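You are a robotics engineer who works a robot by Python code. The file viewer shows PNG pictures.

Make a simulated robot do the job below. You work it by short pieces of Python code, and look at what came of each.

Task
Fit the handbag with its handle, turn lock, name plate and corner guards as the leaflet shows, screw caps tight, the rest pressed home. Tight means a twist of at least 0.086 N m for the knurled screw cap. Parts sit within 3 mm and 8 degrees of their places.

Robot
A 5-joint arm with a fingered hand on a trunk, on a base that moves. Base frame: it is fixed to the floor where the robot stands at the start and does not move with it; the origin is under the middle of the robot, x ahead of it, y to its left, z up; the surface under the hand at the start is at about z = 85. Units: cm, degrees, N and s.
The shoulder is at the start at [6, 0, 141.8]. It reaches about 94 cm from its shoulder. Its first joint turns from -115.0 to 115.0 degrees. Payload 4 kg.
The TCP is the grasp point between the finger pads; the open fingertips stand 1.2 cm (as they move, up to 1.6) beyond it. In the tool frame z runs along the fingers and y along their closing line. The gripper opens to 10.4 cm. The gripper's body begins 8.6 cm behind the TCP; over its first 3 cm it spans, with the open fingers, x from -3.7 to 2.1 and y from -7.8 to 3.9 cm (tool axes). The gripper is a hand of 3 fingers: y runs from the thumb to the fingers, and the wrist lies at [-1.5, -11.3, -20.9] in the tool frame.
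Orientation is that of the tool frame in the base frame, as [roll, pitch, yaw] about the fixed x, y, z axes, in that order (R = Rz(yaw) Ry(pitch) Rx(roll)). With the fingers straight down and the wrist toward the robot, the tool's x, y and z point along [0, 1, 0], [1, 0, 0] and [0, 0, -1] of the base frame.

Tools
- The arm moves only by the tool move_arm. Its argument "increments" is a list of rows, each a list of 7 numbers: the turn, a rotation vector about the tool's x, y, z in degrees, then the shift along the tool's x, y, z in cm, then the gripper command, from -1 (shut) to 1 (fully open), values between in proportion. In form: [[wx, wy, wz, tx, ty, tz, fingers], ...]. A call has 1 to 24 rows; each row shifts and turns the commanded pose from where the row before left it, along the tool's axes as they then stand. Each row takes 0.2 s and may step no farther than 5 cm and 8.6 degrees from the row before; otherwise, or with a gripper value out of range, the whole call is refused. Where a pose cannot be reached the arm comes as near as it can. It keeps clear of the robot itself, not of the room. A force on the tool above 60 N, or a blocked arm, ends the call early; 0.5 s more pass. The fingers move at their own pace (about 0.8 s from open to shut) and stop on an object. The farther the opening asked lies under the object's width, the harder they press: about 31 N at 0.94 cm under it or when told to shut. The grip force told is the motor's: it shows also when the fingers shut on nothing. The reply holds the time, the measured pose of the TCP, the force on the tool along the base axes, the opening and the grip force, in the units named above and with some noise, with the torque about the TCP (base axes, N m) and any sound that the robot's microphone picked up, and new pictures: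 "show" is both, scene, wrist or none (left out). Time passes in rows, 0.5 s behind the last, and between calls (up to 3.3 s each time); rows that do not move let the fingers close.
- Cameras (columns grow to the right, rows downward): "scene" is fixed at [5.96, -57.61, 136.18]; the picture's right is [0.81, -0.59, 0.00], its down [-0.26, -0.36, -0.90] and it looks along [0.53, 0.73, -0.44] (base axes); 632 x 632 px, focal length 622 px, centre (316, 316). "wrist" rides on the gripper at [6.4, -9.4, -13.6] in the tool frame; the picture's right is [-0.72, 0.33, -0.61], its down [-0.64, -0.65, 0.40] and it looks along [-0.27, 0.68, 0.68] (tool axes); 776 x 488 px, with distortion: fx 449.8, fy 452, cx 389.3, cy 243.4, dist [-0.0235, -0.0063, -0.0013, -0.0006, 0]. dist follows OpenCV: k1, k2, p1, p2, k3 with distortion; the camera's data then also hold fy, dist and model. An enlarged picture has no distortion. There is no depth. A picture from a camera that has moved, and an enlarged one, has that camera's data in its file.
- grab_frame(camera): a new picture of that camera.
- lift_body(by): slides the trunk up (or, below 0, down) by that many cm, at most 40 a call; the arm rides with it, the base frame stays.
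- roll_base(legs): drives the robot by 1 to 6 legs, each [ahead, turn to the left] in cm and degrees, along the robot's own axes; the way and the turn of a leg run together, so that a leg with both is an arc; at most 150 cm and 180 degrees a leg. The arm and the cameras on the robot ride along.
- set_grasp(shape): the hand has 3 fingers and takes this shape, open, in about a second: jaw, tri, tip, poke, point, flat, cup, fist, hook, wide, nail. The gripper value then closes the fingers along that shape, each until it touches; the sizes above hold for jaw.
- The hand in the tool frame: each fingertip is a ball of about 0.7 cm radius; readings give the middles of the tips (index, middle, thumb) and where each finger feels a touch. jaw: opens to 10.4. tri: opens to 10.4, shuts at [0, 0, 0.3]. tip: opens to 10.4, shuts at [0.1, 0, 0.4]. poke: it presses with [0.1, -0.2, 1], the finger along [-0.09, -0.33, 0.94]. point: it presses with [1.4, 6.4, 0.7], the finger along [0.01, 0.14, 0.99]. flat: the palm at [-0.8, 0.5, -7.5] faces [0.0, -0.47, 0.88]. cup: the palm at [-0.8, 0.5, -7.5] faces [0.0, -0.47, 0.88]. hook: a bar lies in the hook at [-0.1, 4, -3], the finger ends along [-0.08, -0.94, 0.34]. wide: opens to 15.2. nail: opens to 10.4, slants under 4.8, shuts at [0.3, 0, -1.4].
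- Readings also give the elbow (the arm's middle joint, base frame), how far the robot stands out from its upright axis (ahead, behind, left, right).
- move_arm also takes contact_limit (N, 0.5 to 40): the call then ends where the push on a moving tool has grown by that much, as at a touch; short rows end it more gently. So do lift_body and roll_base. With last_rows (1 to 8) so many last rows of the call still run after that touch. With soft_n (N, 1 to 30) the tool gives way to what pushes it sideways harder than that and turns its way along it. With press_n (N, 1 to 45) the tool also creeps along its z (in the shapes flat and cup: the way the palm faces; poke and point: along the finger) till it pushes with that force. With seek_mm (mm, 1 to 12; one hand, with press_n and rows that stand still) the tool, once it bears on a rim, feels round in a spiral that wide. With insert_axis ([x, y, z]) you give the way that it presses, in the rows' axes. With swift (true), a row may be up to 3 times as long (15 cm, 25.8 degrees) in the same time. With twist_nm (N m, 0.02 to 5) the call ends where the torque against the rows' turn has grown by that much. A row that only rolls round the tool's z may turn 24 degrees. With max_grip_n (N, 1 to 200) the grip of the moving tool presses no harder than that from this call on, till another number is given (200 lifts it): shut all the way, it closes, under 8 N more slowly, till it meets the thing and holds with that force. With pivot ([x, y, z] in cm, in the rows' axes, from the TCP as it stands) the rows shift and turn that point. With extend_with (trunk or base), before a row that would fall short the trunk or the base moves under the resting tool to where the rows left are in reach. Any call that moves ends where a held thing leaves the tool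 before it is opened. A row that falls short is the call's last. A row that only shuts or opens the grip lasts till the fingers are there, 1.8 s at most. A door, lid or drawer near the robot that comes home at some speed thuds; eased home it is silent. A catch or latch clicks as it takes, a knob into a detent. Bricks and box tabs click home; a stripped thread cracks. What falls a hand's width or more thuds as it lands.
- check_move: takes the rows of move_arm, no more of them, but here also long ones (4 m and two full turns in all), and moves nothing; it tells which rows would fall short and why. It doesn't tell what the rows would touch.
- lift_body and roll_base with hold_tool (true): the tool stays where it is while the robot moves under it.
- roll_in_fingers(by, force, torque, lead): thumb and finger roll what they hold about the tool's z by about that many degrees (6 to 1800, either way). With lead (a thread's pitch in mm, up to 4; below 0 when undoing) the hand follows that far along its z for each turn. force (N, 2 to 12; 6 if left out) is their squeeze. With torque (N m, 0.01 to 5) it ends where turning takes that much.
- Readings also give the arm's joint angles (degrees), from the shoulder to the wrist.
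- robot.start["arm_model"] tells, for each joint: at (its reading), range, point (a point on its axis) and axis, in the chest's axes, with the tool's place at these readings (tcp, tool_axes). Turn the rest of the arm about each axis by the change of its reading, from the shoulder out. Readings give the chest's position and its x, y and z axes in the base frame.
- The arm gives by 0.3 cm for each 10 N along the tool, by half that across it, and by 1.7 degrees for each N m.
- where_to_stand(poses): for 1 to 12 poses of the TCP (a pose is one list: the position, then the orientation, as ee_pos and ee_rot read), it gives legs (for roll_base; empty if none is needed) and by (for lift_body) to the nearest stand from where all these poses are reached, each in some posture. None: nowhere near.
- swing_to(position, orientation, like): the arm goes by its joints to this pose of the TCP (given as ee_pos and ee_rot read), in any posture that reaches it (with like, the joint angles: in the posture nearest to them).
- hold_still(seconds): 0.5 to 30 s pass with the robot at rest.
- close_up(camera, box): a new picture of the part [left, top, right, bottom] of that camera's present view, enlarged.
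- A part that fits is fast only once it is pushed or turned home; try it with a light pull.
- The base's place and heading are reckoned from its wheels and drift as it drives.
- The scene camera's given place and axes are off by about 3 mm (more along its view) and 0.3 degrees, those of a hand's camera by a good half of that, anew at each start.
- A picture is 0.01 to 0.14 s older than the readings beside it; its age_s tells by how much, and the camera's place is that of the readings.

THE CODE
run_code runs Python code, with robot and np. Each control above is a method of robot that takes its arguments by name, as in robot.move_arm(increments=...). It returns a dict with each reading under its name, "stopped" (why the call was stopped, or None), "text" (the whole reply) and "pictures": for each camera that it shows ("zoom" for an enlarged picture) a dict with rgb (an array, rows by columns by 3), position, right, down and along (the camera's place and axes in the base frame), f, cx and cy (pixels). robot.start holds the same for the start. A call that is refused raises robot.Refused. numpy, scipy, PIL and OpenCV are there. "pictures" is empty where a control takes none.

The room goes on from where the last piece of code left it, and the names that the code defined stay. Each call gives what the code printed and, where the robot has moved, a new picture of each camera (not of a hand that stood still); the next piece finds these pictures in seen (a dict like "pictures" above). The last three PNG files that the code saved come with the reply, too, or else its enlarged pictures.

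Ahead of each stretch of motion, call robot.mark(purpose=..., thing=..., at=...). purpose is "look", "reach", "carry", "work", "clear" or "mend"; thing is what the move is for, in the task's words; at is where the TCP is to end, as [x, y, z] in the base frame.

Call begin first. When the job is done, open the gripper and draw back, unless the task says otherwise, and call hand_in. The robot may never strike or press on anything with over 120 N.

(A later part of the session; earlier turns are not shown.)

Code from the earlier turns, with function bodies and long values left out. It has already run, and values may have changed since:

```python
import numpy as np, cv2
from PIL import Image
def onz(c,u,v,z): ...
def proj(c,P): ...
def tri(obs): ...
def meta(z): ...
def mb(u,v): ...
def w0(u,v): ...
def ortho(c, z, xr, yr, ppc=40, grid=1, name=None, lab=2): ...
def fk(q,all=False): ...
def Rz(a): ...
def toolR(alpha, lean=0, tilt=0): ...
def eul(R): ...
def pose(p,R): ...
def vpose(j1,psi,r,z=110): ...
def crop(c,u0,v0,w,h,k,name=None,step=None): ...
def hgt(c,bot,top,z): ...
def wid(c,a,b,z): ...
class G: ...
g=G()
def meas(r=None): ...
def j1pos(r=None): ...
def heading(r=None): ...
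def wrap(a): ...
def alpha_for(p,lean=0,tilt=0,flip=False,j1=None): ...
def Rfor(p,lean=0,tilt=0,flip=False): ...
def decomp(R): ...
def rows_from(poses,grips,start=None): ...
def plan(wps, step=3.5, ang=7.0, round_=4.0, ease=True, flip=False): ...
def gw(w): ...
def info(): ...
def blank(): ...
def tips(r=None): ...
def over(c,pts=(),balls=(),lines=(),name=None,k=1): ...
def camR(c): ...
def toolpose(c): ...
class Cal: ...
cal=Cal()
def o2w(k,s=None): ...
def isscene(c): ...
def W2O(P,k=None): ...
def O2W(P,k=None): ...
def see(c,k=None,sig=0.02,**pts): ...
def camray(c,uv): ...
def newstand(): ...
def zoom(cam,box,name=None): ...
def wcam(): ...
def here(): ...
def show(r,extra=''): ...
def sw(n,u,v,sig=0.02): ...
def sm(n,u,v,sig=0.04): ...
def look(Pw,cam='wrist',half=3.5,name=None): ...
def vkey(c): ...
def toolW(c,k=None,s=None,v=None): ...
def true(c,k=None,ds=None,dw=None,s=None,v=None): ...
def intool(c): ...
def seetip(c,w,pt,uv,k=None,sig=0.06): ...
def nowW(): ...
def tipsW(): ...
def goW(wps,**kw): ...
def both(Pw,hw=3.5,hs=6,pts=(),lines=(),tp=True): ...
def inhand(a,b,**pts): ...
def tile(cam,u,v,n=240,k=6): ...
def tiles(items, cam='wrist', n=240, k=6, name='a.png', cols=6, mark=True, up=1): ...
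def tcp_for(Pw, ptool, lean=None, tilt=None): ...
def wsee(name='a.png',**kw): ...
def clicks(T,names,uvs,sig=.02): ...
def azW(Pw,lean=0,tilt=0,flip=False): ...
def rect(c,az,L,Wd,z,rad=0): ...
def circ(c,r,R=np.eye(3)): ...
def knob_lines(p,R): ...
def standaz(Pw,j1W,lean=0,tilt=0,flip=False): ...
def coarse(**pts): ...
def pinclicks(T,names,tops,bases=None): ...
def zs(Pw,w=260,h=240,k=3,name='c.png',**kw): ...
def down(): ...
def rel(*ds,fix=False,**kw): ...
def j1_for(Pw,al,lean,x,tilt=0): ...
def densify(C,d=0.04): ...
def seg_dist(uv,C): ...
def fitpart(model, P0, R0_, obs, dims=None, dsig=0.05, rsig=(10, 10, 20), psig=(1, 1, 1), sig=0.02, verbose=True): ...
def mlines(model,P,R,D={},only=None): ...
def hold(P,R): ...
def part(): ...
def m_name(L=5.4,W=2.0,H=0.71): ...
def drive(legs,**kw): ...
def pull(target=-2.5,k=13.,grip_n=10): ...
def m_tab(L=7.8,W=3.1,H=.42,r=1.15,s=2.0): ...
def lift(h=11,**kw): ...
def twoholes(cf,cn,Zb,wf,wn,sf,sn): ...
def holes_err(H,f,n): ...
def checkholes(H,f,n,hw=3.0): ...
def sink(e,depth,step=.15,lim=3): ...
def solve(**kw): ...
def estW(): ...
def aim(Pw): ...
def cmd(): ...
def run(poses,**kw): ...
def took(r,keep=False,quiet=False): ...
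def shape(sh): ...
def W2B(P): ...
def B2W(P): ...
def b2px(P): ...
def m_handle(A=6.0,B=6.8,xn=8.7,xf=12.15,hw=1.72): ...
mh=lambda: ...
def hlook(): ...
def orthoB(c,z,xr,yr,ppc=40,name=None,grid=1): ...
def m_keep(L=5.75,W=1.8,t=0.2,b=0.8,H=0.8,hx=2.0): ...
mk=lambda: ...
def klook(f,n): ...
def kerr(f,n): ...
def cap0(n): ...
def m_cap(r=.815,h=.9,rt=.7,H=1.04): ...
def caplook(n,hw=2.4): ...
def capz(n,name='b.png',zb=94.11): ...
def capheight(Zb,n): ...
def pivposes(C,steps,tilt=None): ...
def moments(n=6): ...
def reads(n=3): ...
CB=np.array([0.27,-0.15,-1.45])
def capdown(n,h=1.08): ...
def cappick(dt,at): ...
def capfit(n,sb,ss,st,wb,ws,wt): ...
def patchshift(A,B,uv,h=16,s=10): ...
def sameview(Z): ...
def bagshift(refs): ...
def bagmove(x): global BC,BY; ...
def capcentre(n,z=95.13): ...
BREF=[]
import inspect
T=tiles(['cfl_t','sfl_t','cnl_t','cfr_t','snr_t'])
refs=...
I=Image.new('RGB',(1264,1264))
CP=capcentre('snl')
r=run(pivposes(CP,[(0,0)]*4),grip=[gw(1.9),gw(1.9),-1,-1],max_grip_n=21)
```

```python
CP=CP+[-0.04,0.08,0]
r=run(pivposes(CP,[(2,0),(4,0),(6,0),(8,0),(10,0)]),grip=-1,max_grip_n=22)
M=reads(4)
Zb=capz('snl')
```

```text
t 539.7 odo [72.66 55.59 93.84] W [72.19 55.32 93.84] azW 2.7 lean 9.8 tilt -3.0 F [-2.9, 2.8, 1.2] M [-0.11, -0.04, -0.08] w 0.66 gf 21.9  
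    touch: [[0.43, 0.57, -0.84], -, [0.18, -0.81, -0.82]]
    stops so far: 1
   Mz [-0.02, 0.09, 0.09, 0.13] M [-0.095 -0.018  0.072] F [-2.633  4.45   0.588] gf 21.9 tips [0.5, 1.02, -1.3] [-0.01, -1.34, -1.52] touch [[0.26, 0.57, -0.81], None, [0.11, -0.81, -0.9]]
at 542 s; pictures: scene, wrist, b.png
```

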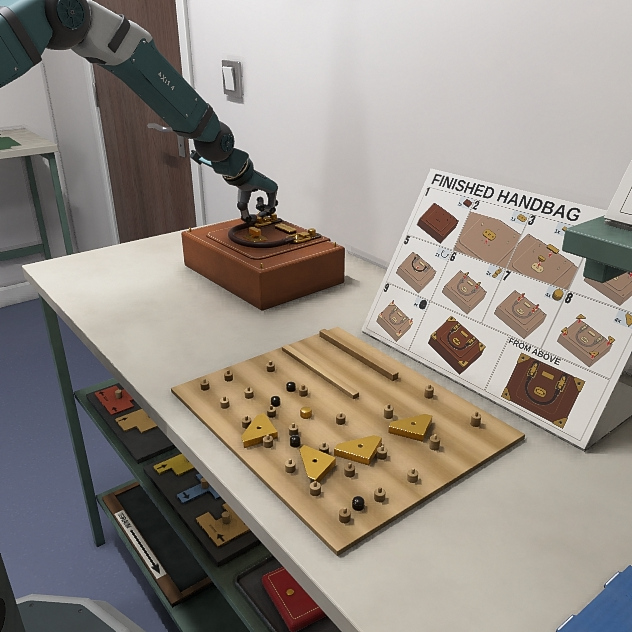

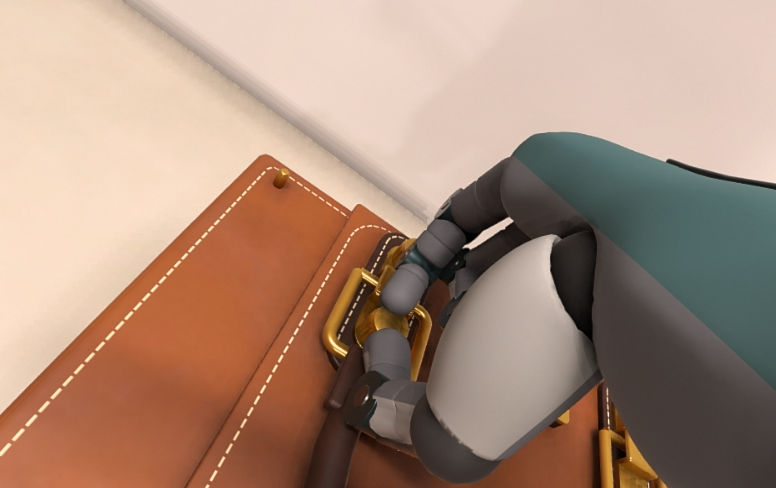

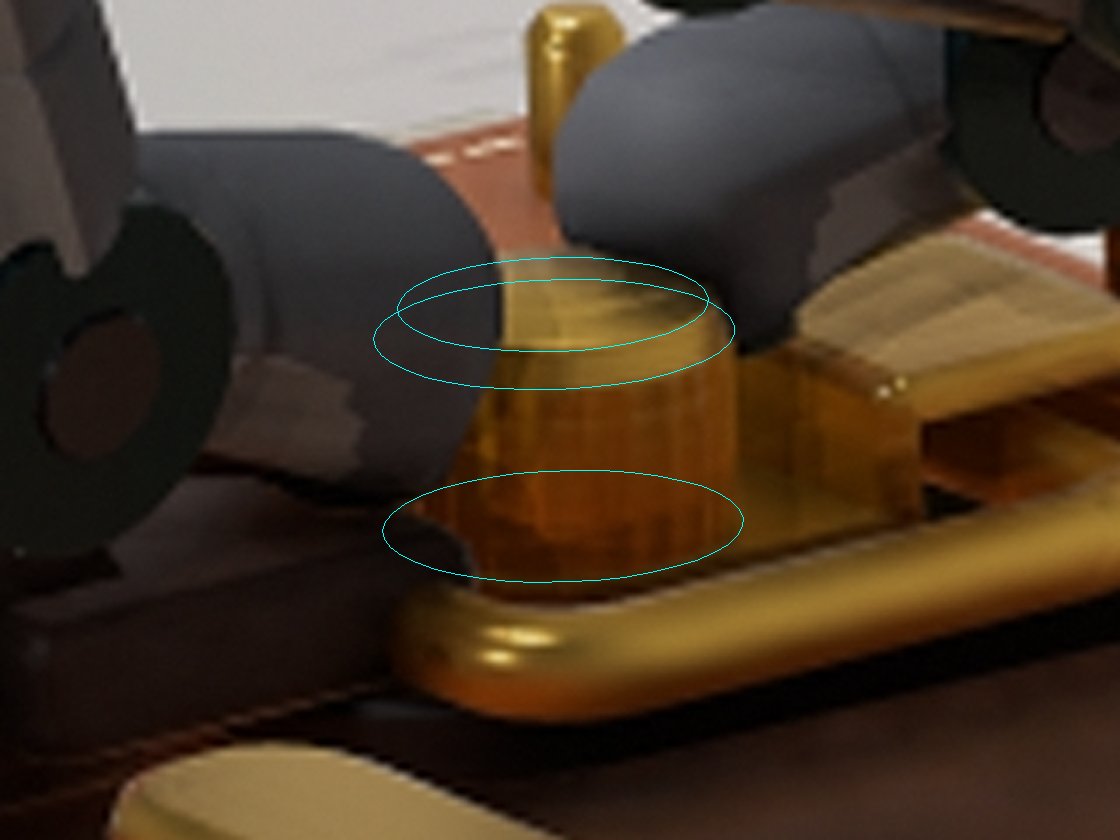

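```python
M=reads(8)
Image.fromarray(seen['wrist']['rgb']).save('a.png')
```

```text
Mz [0.1, 0.11, 0.09, 0.07, 0.1, 0.13, 0.07, 0.09] M [-0.04  -0.006  0.095] F [-1.825  0.625 -0.035] gf 21.8 tips [0.23, 1.05, -1.33] [0.12, -1.28, -1.44] touch [[0.29, 0.6, -0.82], None, [0.11, -0.79, -0.81]]
at 546 s; pictures: scene, wrist, a.png
```

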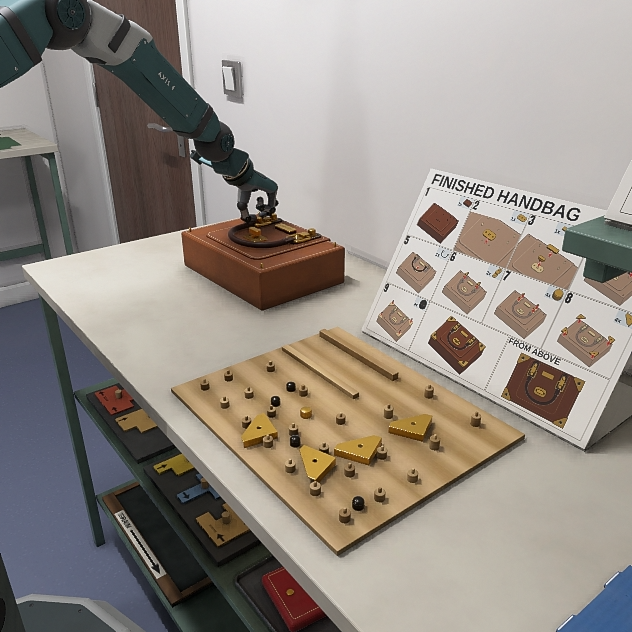

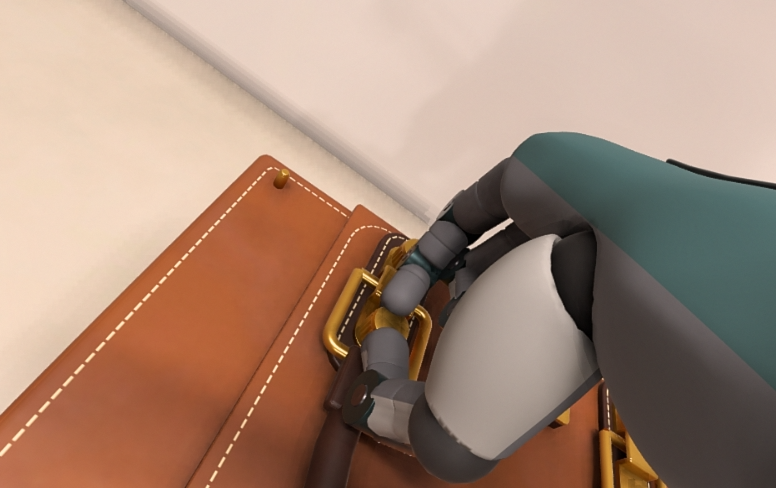

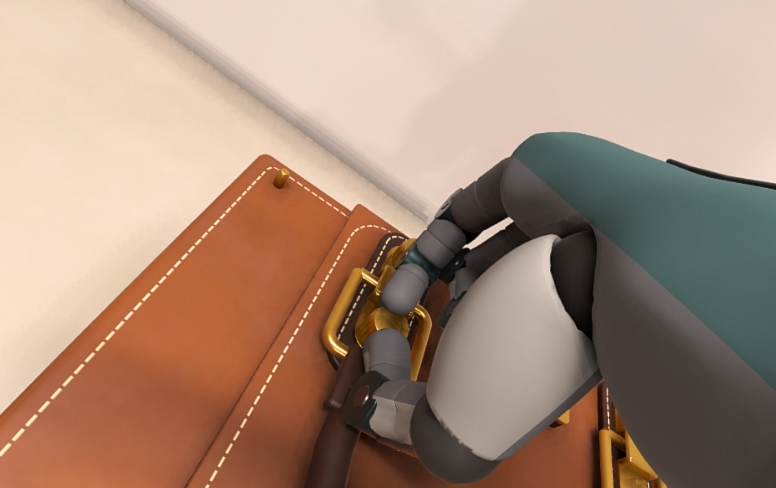

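```python
r=run(pivposes(CP+[-.02,0,0],[(11.5,0),(13,0),(14.5,0)]),grip=-1,max_grip_n=24)
M=reads(5)
Zb=capz('snl')
```

```text
t 546.6 odo [72.68 55.87 93.84] W [72.21 55.61 93.84] azW -2.3 lean 14.2 tilt -3.3 F [0.5, -1.2, 2.2] M [-0.05, 0.04, 0.13] w 0.65 gf 24.1  
    touch: [[0.24, 0.63, -0.85], -, [0.1, -0.78, -0.8]]
    stops so far: 1
   Mz [0.14, 0.13, 0.09, 0.11, 0.15] M [-0.048  0.014  0.124] F [ 1.156 -3.028  2.034] gf 23.9 tips [0.23, 1.05, -1.33] [0.24, -1.32, -1.44] touch [[0.11, 0.6, -0.63], None, [0.07, -0.81, -0.79]]
at 549 s; pictures: scene, wrist, b.png
```

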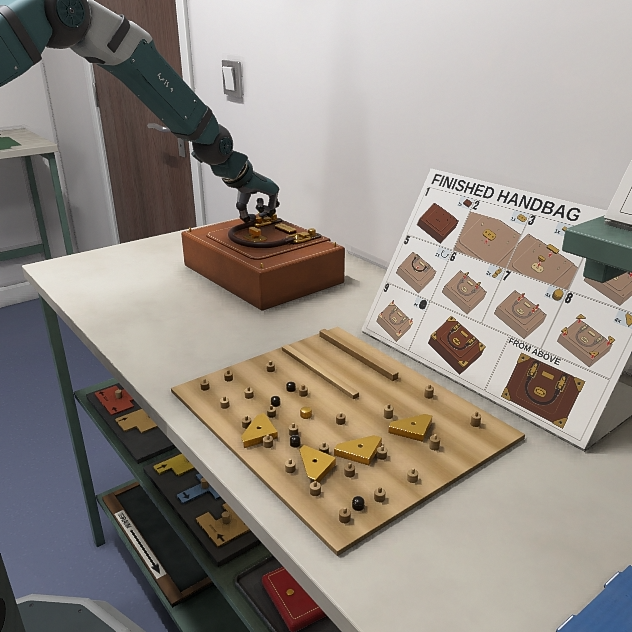

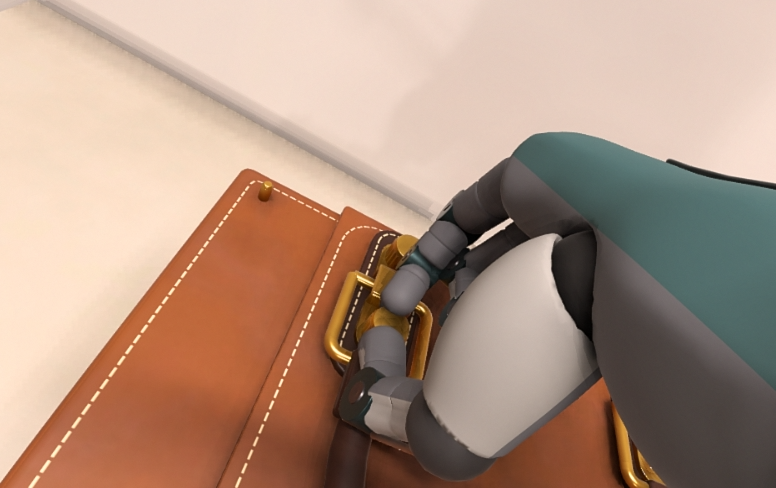

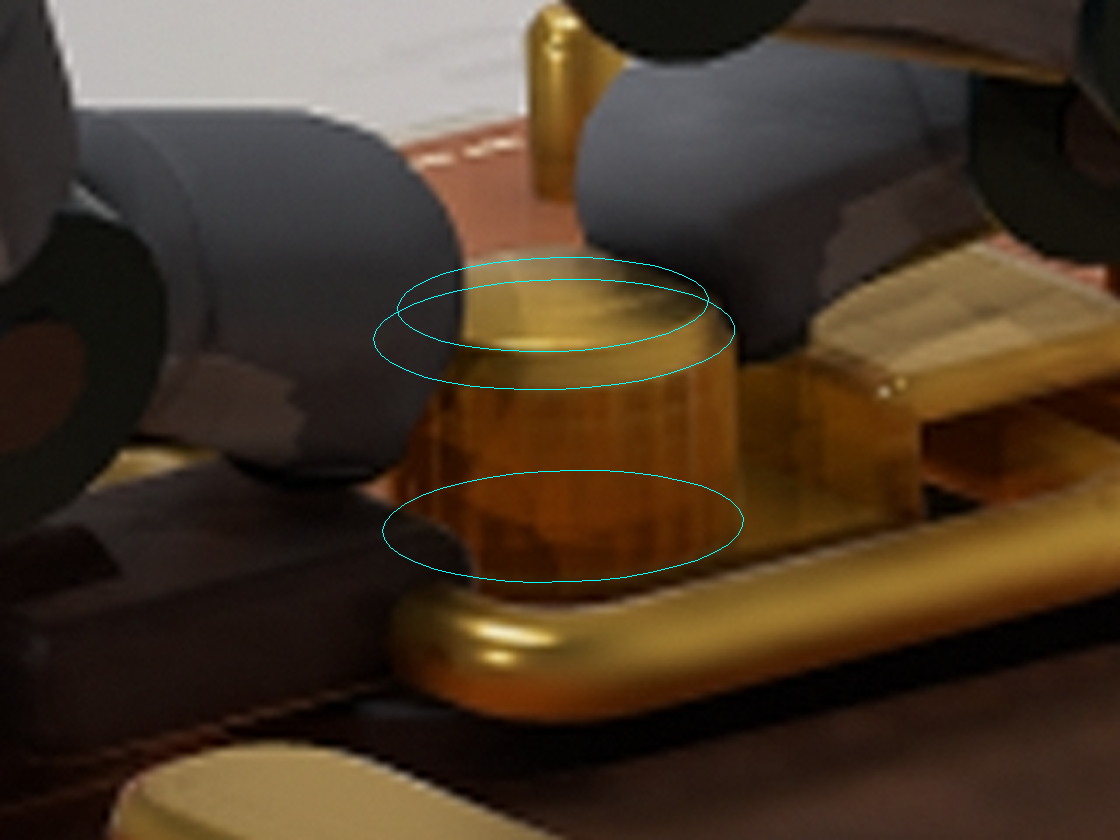

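```python
robot.mark(purpose="clear",thing="knurled screw cap",at=[72.7,55.9,95.0])
r=run(pivposes(CP+[-.02,-.05,0],[(14.5,0),(14.5,0),(14.5,.3),(14.5,1)]),grip=gw(1.95),max_grip_n=6)
g.lean=10; g.tilt=-3
tg=tcp_for(cap0('gcap1')+[0,0,3.4],CB); print(tg,azW(tg,10,-3))
robot.mark(purpose="reach",thing="knurled screw cap",at=[float(v) for v in W2O(tg)])
r=goW([np.array([71.8,54,98.]),np.array([68,34,98.]),np.array([58,10,96.5]),tg+[0.5,0.6,3],tg],grip=gw(1.95))
T=tiles(['gcap1','p1','p2','p3','b1','b2','pa','pb','pc','pd','pe','pf'])
print({k:cal.L[k].round(2).tolist() for k in cal.L if k[0] in 'pbG' and '_b' not in k})
```

```text
t 551.0 odo [72.91 55.78 94.86] W [72.44 55.51 94.86] azW -2.8 lean 14.4 tilt -2.9 F [-0.6, 1.0, -0.2] M [0.01, 0.01, 0.01] w 2.12 gf 0.1  
    stops so far: 1
[46.016  0.122 87.865] -54.252253896828805
t 555.8 odo [46.27  0.57 87.6 ] W [45.95  0.22 87.6 ] azW -54.2 lean 10.1 tilt -3.1 F [-0.2, -0.1, 0.7] M [0.0, 0.03, 0.0] w 2.07 gf 0.1  
    stops so far: 1
{'board_fl': [65.77, 18.8, 85.85], 'board_fr': [66.72, -20.1, 85.87], 'p1': [48.69, 4.88, 87.48], 'p2': [42.22, 3.27, 87.46], 'p3': [48.89, -3.61, 87.34], 'p_far': [63.13, -14.72, 87.91], 'p_knob': [54.95, -6.47, 87.92], 'pl_t': [66.89, 50.08, 93.85], 'post_t': [67.0, 48.27, 94.37], 'pr_t': [67.09, 46.46, 93.85], 'pa': [38.25, 3.1, 87.5], 'pb': [38.37, -2.07, 87.5], 'pc': [42.4, -1.88, 87.4], 'pd': [43.27, -7.44, 87.4], 'pe': [38.03, -7.63, 87.5], 'pf': [38.17, -12.59, 87.5], 'pg': [43.33, -12.47, 87.5], 'ph': [48.74, -12.2, 87.4], 'pi': [48.89, -17.59, 87.4], 'pj': [43.49, -17.75, 87.5], 'pk': [38.2, -17.98, 87.5], 'pn': [55.17, -15.0, 87.94], 'pm': [62.92, -6.25, 87.9], 'b1': [47.94, 6.91, 87.05], 'b2': [44.09, 5.05, 87.05], 'b3': [41.25, -3.95, 87.05], 'b4': [40.72, -17.3, 87.05], 'G1':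 [38.56, 0.53, 86.98], 'G2': [40.58, -9.13, 86.98], 'G3': [46.83, -10.2, 86.98], 'G4': [55.43, -10.77, 86.99]}
at 556 s; pictures: scene, wrist, a.png
```

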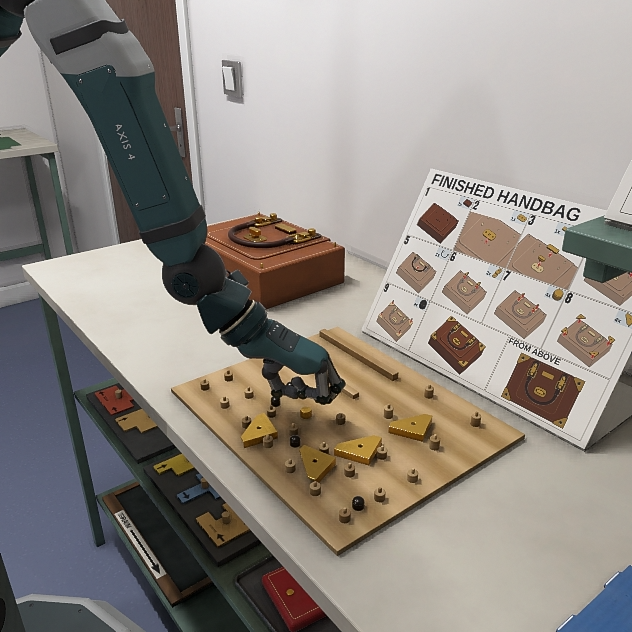

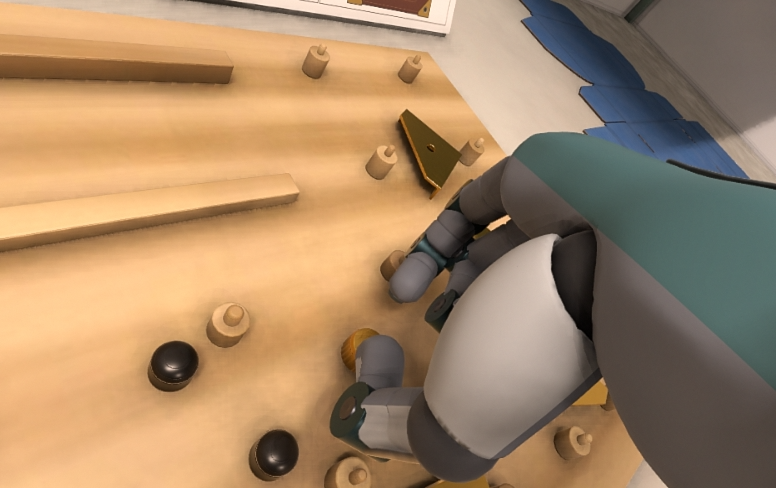

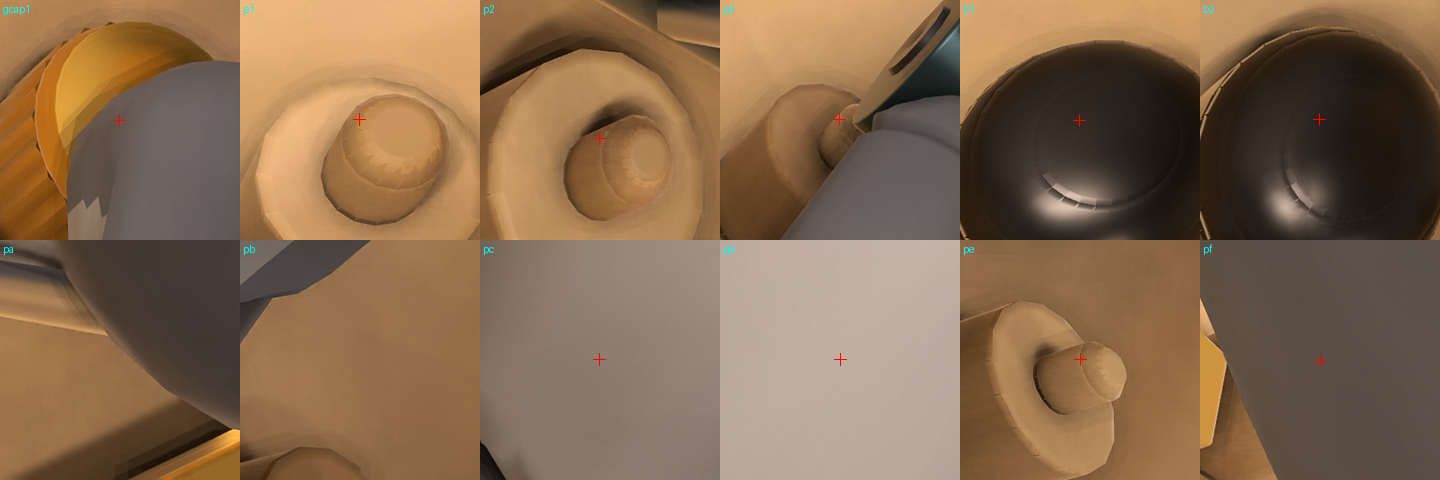

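```python
clicks([T[1],T[2],T[10]],['p1','p2','pe'],[(159,128),(166,156),(148,129)])
T2=tiles(['p_knob','pm','p_far','pn','G4'])
```

```text
at 556 s; pictures: a.png
```

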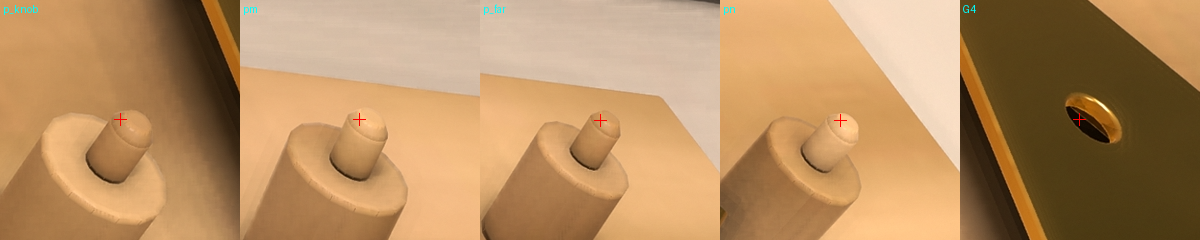

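```python
clicks(T2,['p_knob','pm','p_far','pn','G4'],[(134,119),(130,117),(127,118),(126,121),(133,119)])
solve(only=cal.k)
print(nowW()[0],estW())
a,b=capdown('gcap1')
```

```text
rms cm 1.830 worst [(('G4', 17, 'W'), [6.45, -0.04]), (('pe', 17, 'W'), [4.41, 1.24]), (('pn', 17, 'W'), [4.4, -0.08])]
stand 17 [-0.429 -0.364  0.037] view [-1.397 -1.596  1.745 -2.187  0.158 -2.642]
[44.459 -1.366 89.349] [44.459 -1.366 89.349]
[ 1.564  1.492 -3.804]
t 557.3 odo [48.03  1.82 84.92] W [47.62  1.49 84.92] azW -52.3 lean 10.1 tilt -3.2 F [3.5, 1.5, 22.5] M [0.14, 0.18, -0.07] w 2.10 gf 0.1  
    touch: [[-0.01, 1.5, -0.84], -, [-0.05, -1.64, -1.0]]
    stops so far: 1
at 557 s; pictures: scene, wrist, a.png, b.png
```

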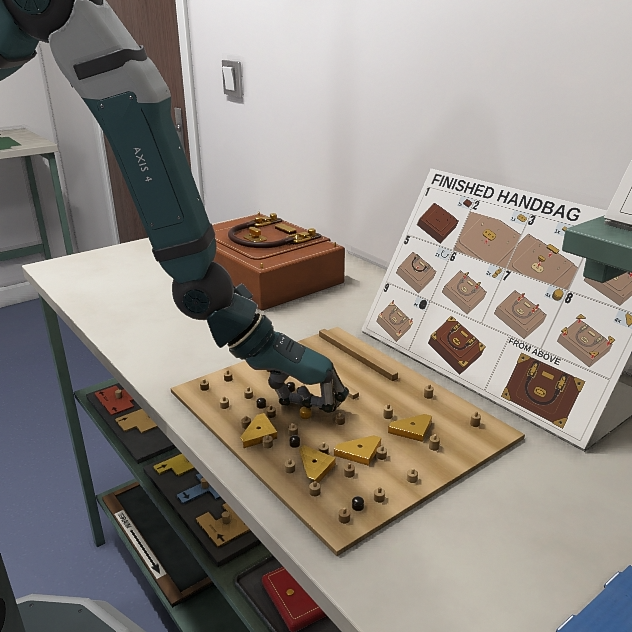

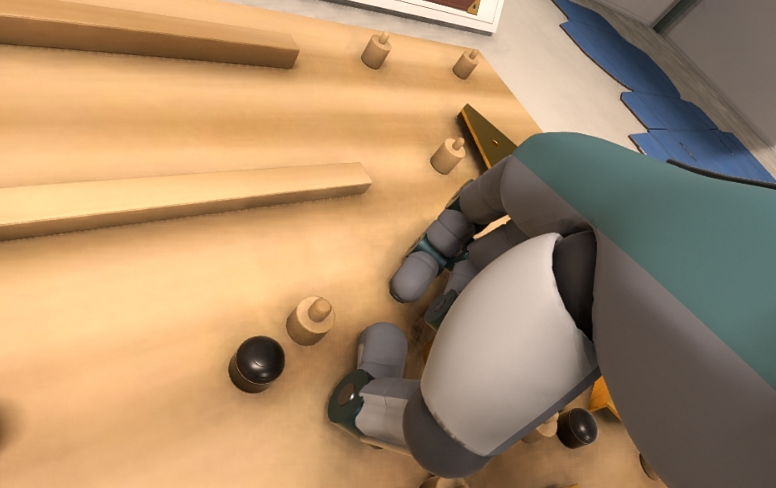

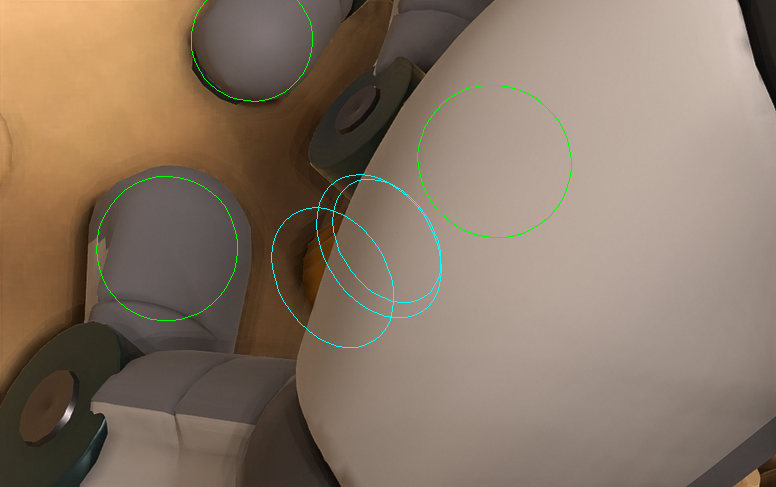

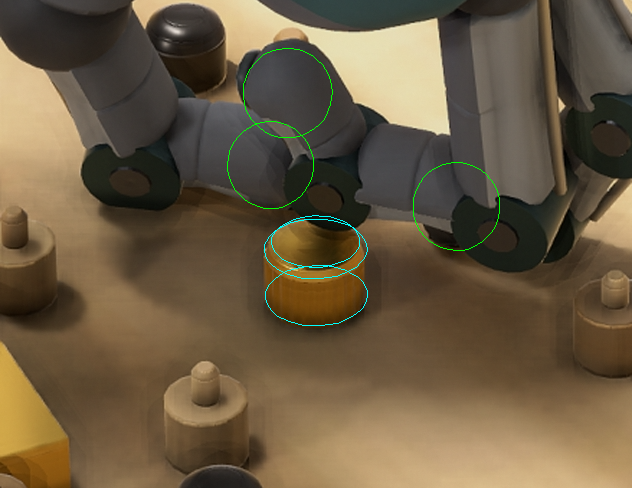

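```python
print([(o[1],o[2]) for o in cal.obs[-9:]])
cal.obs=cal.obs[:-8]
clicks([T[1],T[2],T[10]],['p1','p2','pe'],[(399,128),(646,156),(1108,369)])
clicks(T2,['p_knob','pm','p_far','pn','G4'],[(134,119),(370,117),(607,118),(846,121),(1093,119)])
solve(only=cal.k)
print(nowW()[0],estW())
T=tiles(['p1','p_knob','pm','p_far','b1','G4'])
```

```text
[('cfl_t', (121, 103)), ('p1', (159, 128)), ('p2', (166, 156)), ('pe', (148, 129)), ('p_knob', (134, 119)), ('pm', (130, 117)), ('p_far', (127, 118)), ('pn', (126, 121)), ('G4', (133, 119))]
rms cm 0.036 worst [(('pn', 17, 'W'), [0.06, -0.01]), (('p1', 17, 'W'), [-0.06, 0.02]), (('pe', 17, 'W'), [-0.0, -0.05])]
stand 17 [-0.356 -0.39   0.095] view None
[47.723  1.511 84.917] [47.723  1.511 84.917]
at 557 s; pictures: a.png
```

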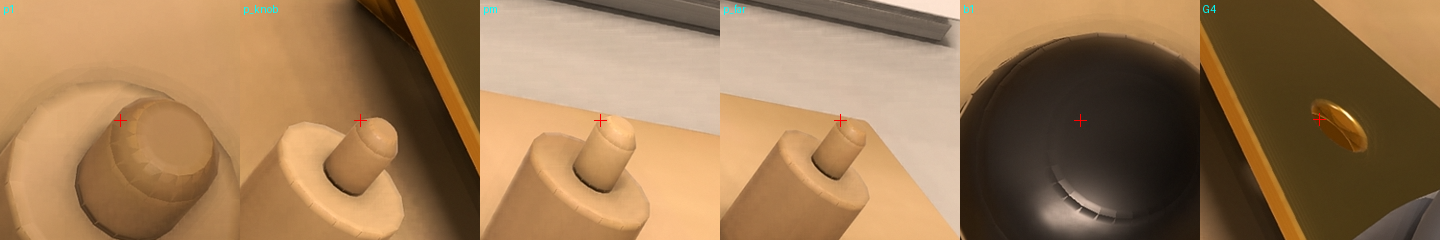

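```python
clicks(T,['p1','p_knob','pm','p_far',None,'G4'],[(172,136),(382,131),(621,125),(853,127),None,(1339,126)])
solve(only=cal.k); print(nowW()[0], O2W(cmd()[0]))
tg=tcp_for(cap0('gcap1')+[0,0,2.5],CB); print(tg)
robot.mark(purpose="mend",thing="knurled screw cap",at=[float(v) for v in W2O(tg)])
r=goW([np.array([47.6,1.4,86.6]),tg+[0,0,.1]],grip=gw(1.95),step=1.0,round_=1.0)
T=tiles(['p1','p_knob','pm','p_far','gcap1','G4'])
```

```text
rms cm 0.035 worst [(('pn', 17, 'W'), [0.06, -0.01]), (('p1', 17, 'W'), [-0.05, 0.02]), (('pe', 17, 'W'), [-0.0, -0.05])]
stand 17 [-0.319 -0.317  0.047] view [ 0.132  0.148 -0.043 -0.055  0.008 -0.101]
[47.869  1.692 84.874] [47.6    1.675 84.061]
[46.014  0.121 86.965]
t 559.0 odo [46.04  0.38 86.11] W [45.75  0.1  86.11] azW -54.5 lean 9.8 tilt -3.0 F [1.0, -0.5, -0.2] M [-0.02, -0.01, -0.08] w 1.99 gf 0.0  
    stops so far: 1
at 559 s; pictures: scene, wrist, a.png
```

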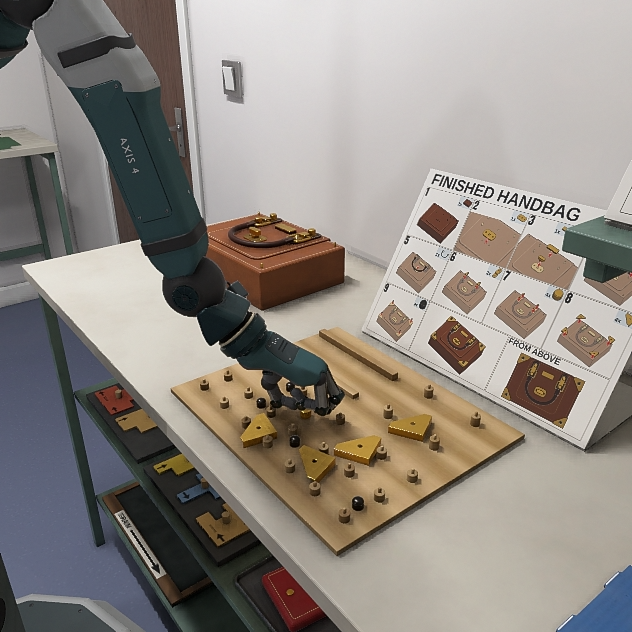

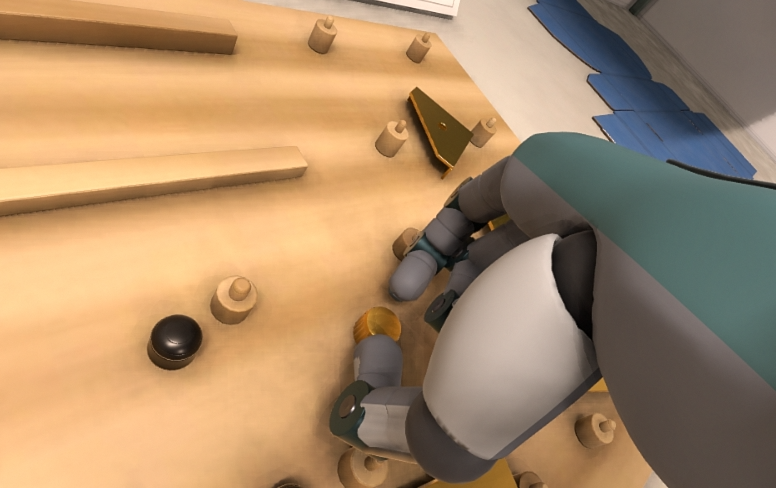

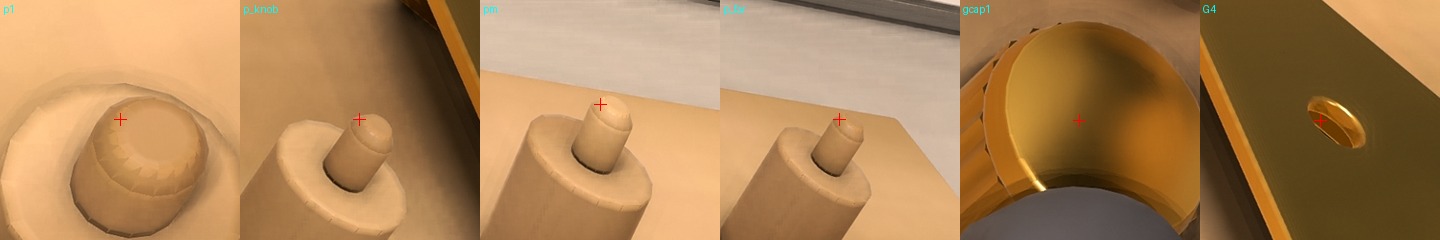

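```python
clicks(T,['p1','p_knob','pm','p_far',None,'G4'],[(156,133),(375,125),(612,107),(850,121),None,(1336,123)])
solve(only=cal.k); print(nowW()[0], estW())
tgt=tcp_for(cap0('gcap1')+[0,0,1.08],CB); d=tgt-estW(); print(tgt,d)
a,b=both(cap0('gcap1')+[0,0,1.0],2.6,5,lines=mlines(m_cap,cap0('gcap1'),np.eye(3)))
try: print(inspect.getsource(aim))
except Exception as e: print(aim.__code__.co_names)
```

```text
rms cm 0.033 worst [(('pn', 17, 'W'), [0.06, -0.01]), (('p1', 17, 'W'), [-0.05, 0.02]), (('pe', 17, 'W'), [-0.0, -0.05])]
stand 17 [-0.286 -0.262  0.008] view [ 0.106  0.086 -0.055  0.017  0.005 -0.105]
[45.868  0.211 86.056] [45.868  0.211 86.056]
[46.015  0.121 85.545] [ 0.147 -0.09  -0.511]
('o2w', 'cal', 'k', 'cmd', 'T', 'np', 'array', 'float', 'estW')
at 559 s; pictures: a.png, b.png
```

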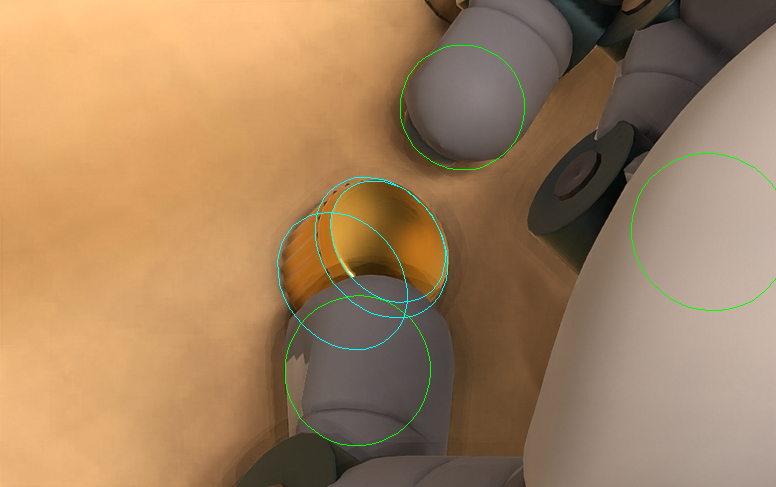

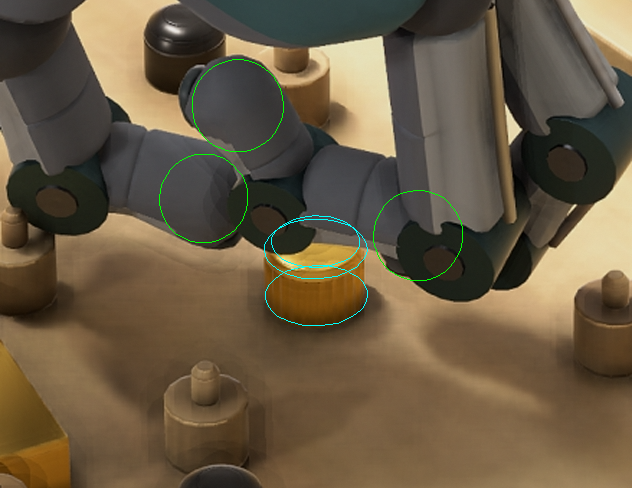

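```python
robot.mark(purpose="reach",thing="knurled screw cap",at=[float(v) for v in W2O(tgt)])
p,R=nowW(); dd=d+R@np.array([-.02,-.05,0])
r=rel([dd[0],dd[1],dd[2]*.5],[0,0,dd[2]*.5],[0,0,0])
a,b=both(cap0('gcap1')+[0,0,1.0],2.6,5,lines=mlines(m_cap,cap0('gcap1'),np.eye(3)))
print(proj(true(g.cam),cap0('gcap1')+[0,0,1.04]))
```

```text
t 559.7 odo [46.17  0.33 85.7 ] W [45.89  0.07 85.7 ] azW -54.4 lean 9.8 tilt -2.9 F [1.1, -0.6, 2.1] M [0.08, 0.09, 0.0] w 1.99 gf 0.2  
    touch: [-, -, [-0.63, -4.4, -1.51]]
    stops so far: 1
[386.137 321.9  ]
at 560 s; pictures: scene, wrist, a.png, b.png
```

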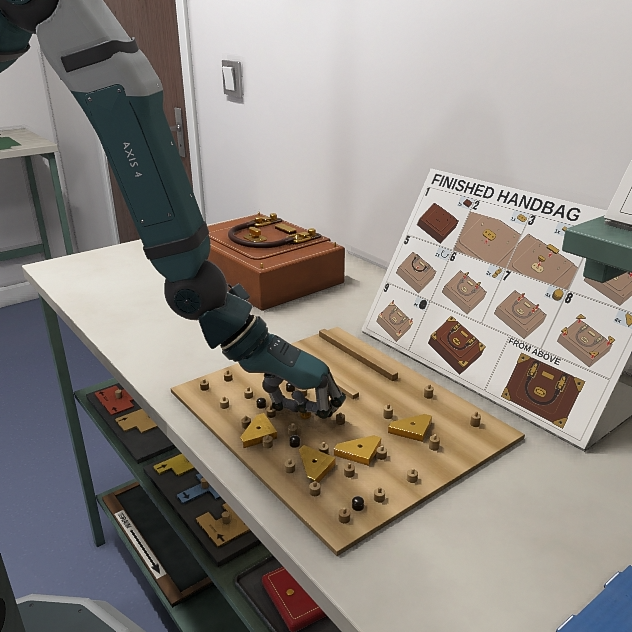

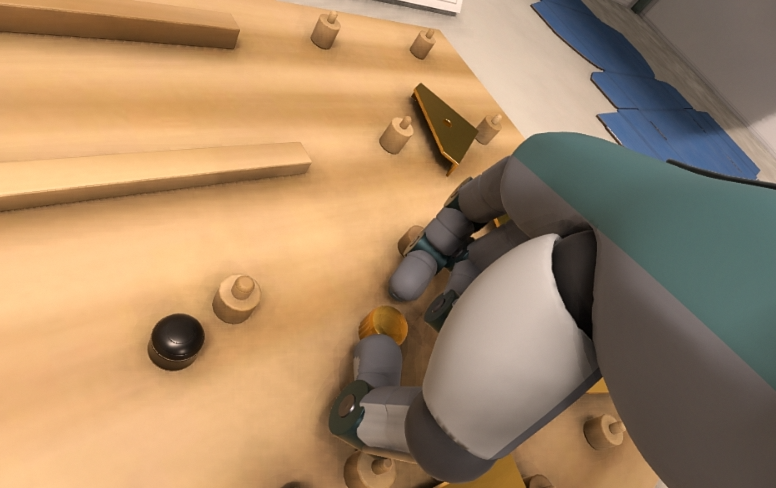

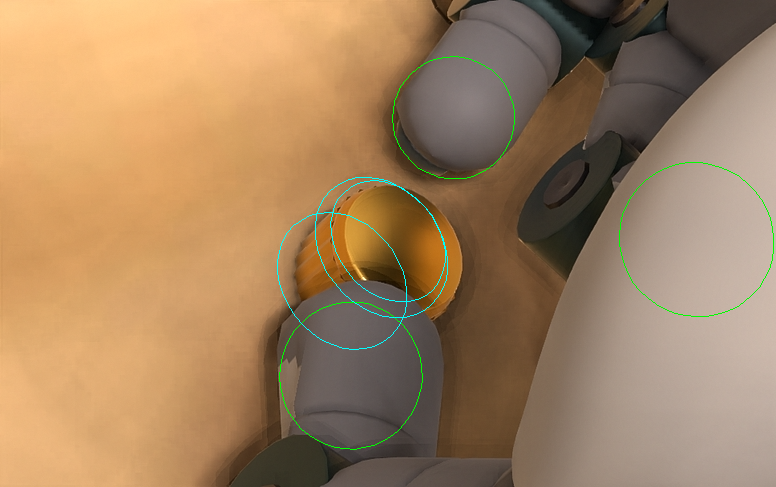

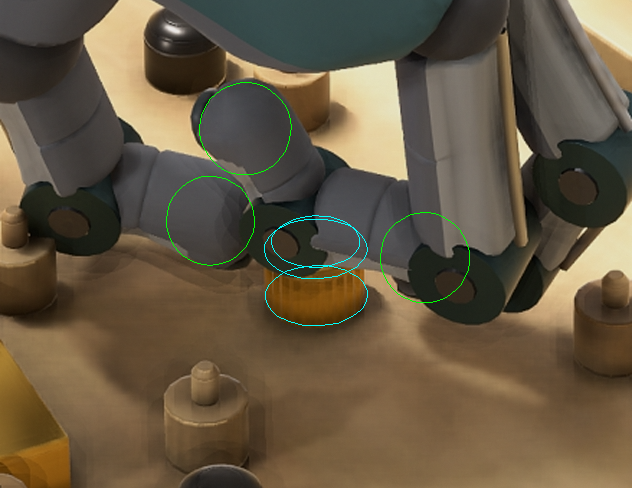

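```python
a,b=cappick([0,0,0],at=[73.3,42.2,95.0])
```

```text
t 561.2 odo [46.24  0.36 85.66] W [45.96  0.1  85.66] azW -54.4 lean 9.8 tilt -3.0 F [-0.2, 0.2, 1.2] M [0.01, 0.01, 0.05] w 1.14 gf 3.0  
    mean force: [0.45, -0.26, 1.1]
    touch: [[0.23, 0.73, -1.23], -, [0.24, -0.82, -1.37]]
    stops so far: 1
t 562.2 odo [46.24  0.37 86.94] W [45.96  0.12 86.94] azW -54.6 lean 9.9 tilt -2.9 F [0.5, 0.3, 0.4] M [-0.02, 0.01, 0.0] w 1.13 gf 3.1  
    touch: [[0.28, 0.69, -1.33], -, [0.32, -0.84, -1.33]]
    stops so far: 1
[[0.25, 1.23, -1.44], [-0.94, -0.29, -5.4], [0.34, -1.37, -1.45]]
in hand [ 0.117 -0.248 -0.515] part rpy now [  0.     0.   -54.55] tool az -54.6
at 562 s; pictures: scene, wrist, a.png, b.png
```

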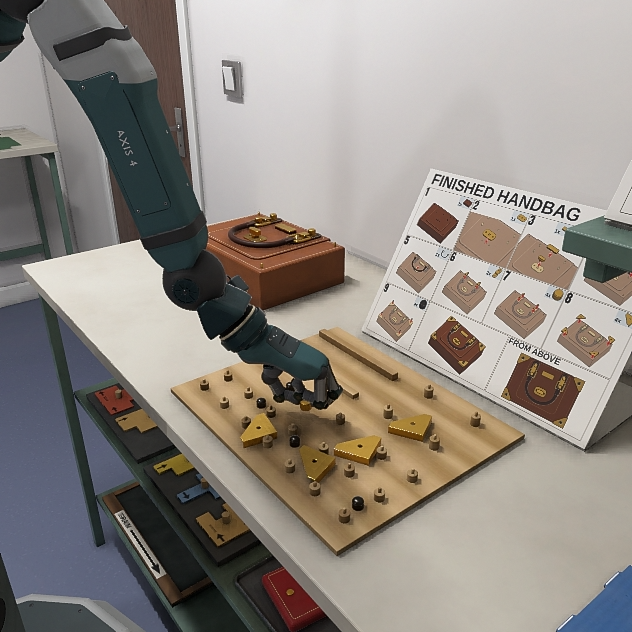

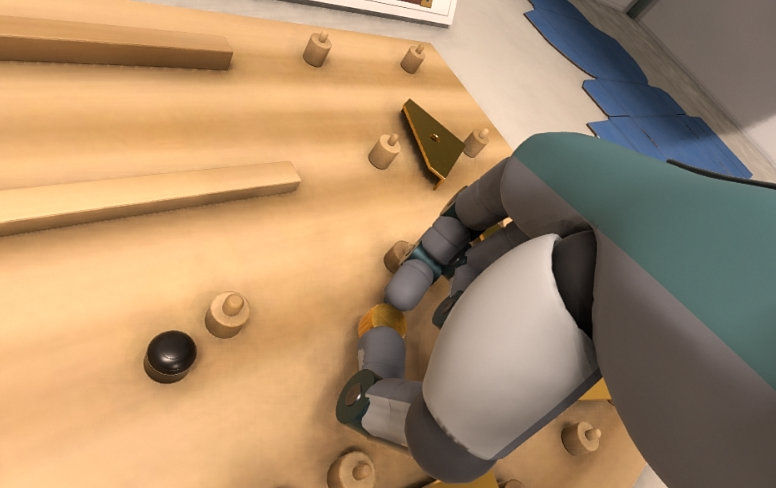

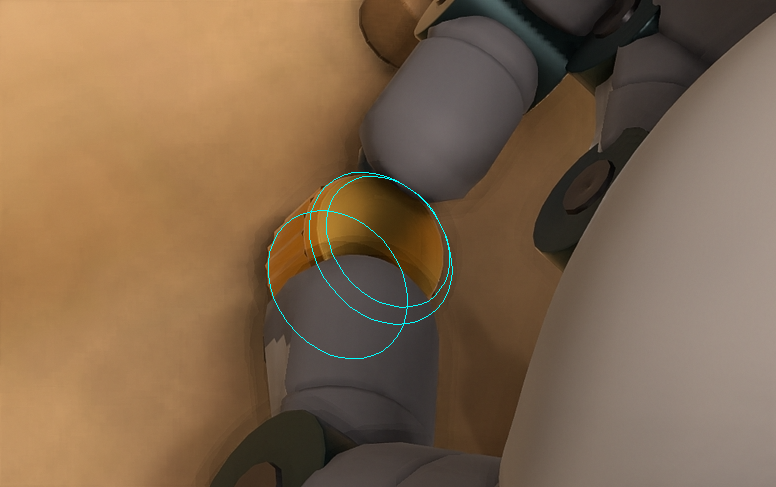

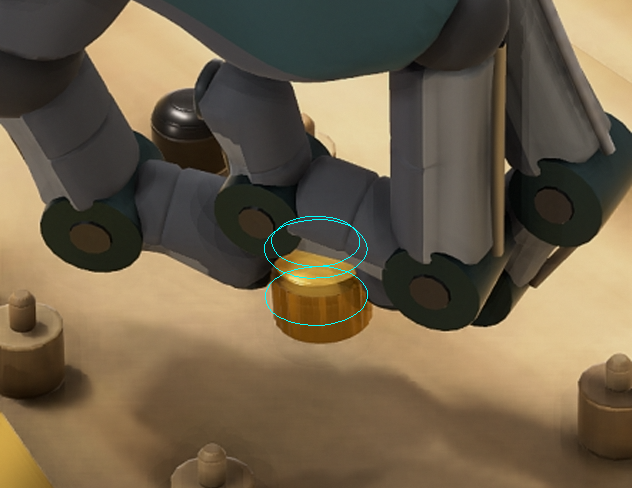

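```python
P_,R_=part(); hold(P_-[0,0,.15],R_)
tg=tcp_for(cal.L['snr_t']+[0,0,.55],g.Pt); print(tg,azW(tg,10,-3))
robot.mark(purpose="carry",thing="knurled screw cap",at=[float(v) for v in W2O(tg)])
r=goW([np.array([47,1.5,92.]),np.array([58,12,97.]),np.array([70,34,98.5]),tg+[-.3,-1,2.5],tg],grip=-1,max_grip_n=6)
T=tiles(['cfl_t','cfr_t','cnl_t','cnr_t','snr_t','snr_h'])
Za,Zb=caplook('snr'); Image.open('a.png').save('c.png')
T=tiles(['cfl_t','cfr_t','cnl_t','cnr_t','snr_t','snr_h'])
```

```text
in hand [ 0.091 -0.256 -0.368] part rpy now [  0.     0.   -54.55] tool az -54.6
[73.144 41.766 95.046] -8.643335271259046
t 566.2 odo [73.37 42.01 95.04] W [73.08 41.76 95.04] azW -9.0 lean 10.2 tilt -2.8 F [-0.1, 0.0, -0.5] M [-0.01, 0.02, 0.01] w 1.01 gf 3.0  
    touch: [[0.15, 0.66, -1.06], -, [0.3, -0.78, -1.04]]
    stops so far: 1
cap [72.839 41.83  95.41 ] [ 0.303  0.062 -8.943]
at 566 s; pictures: scene, wrist, b.png, c.png, a.png
```

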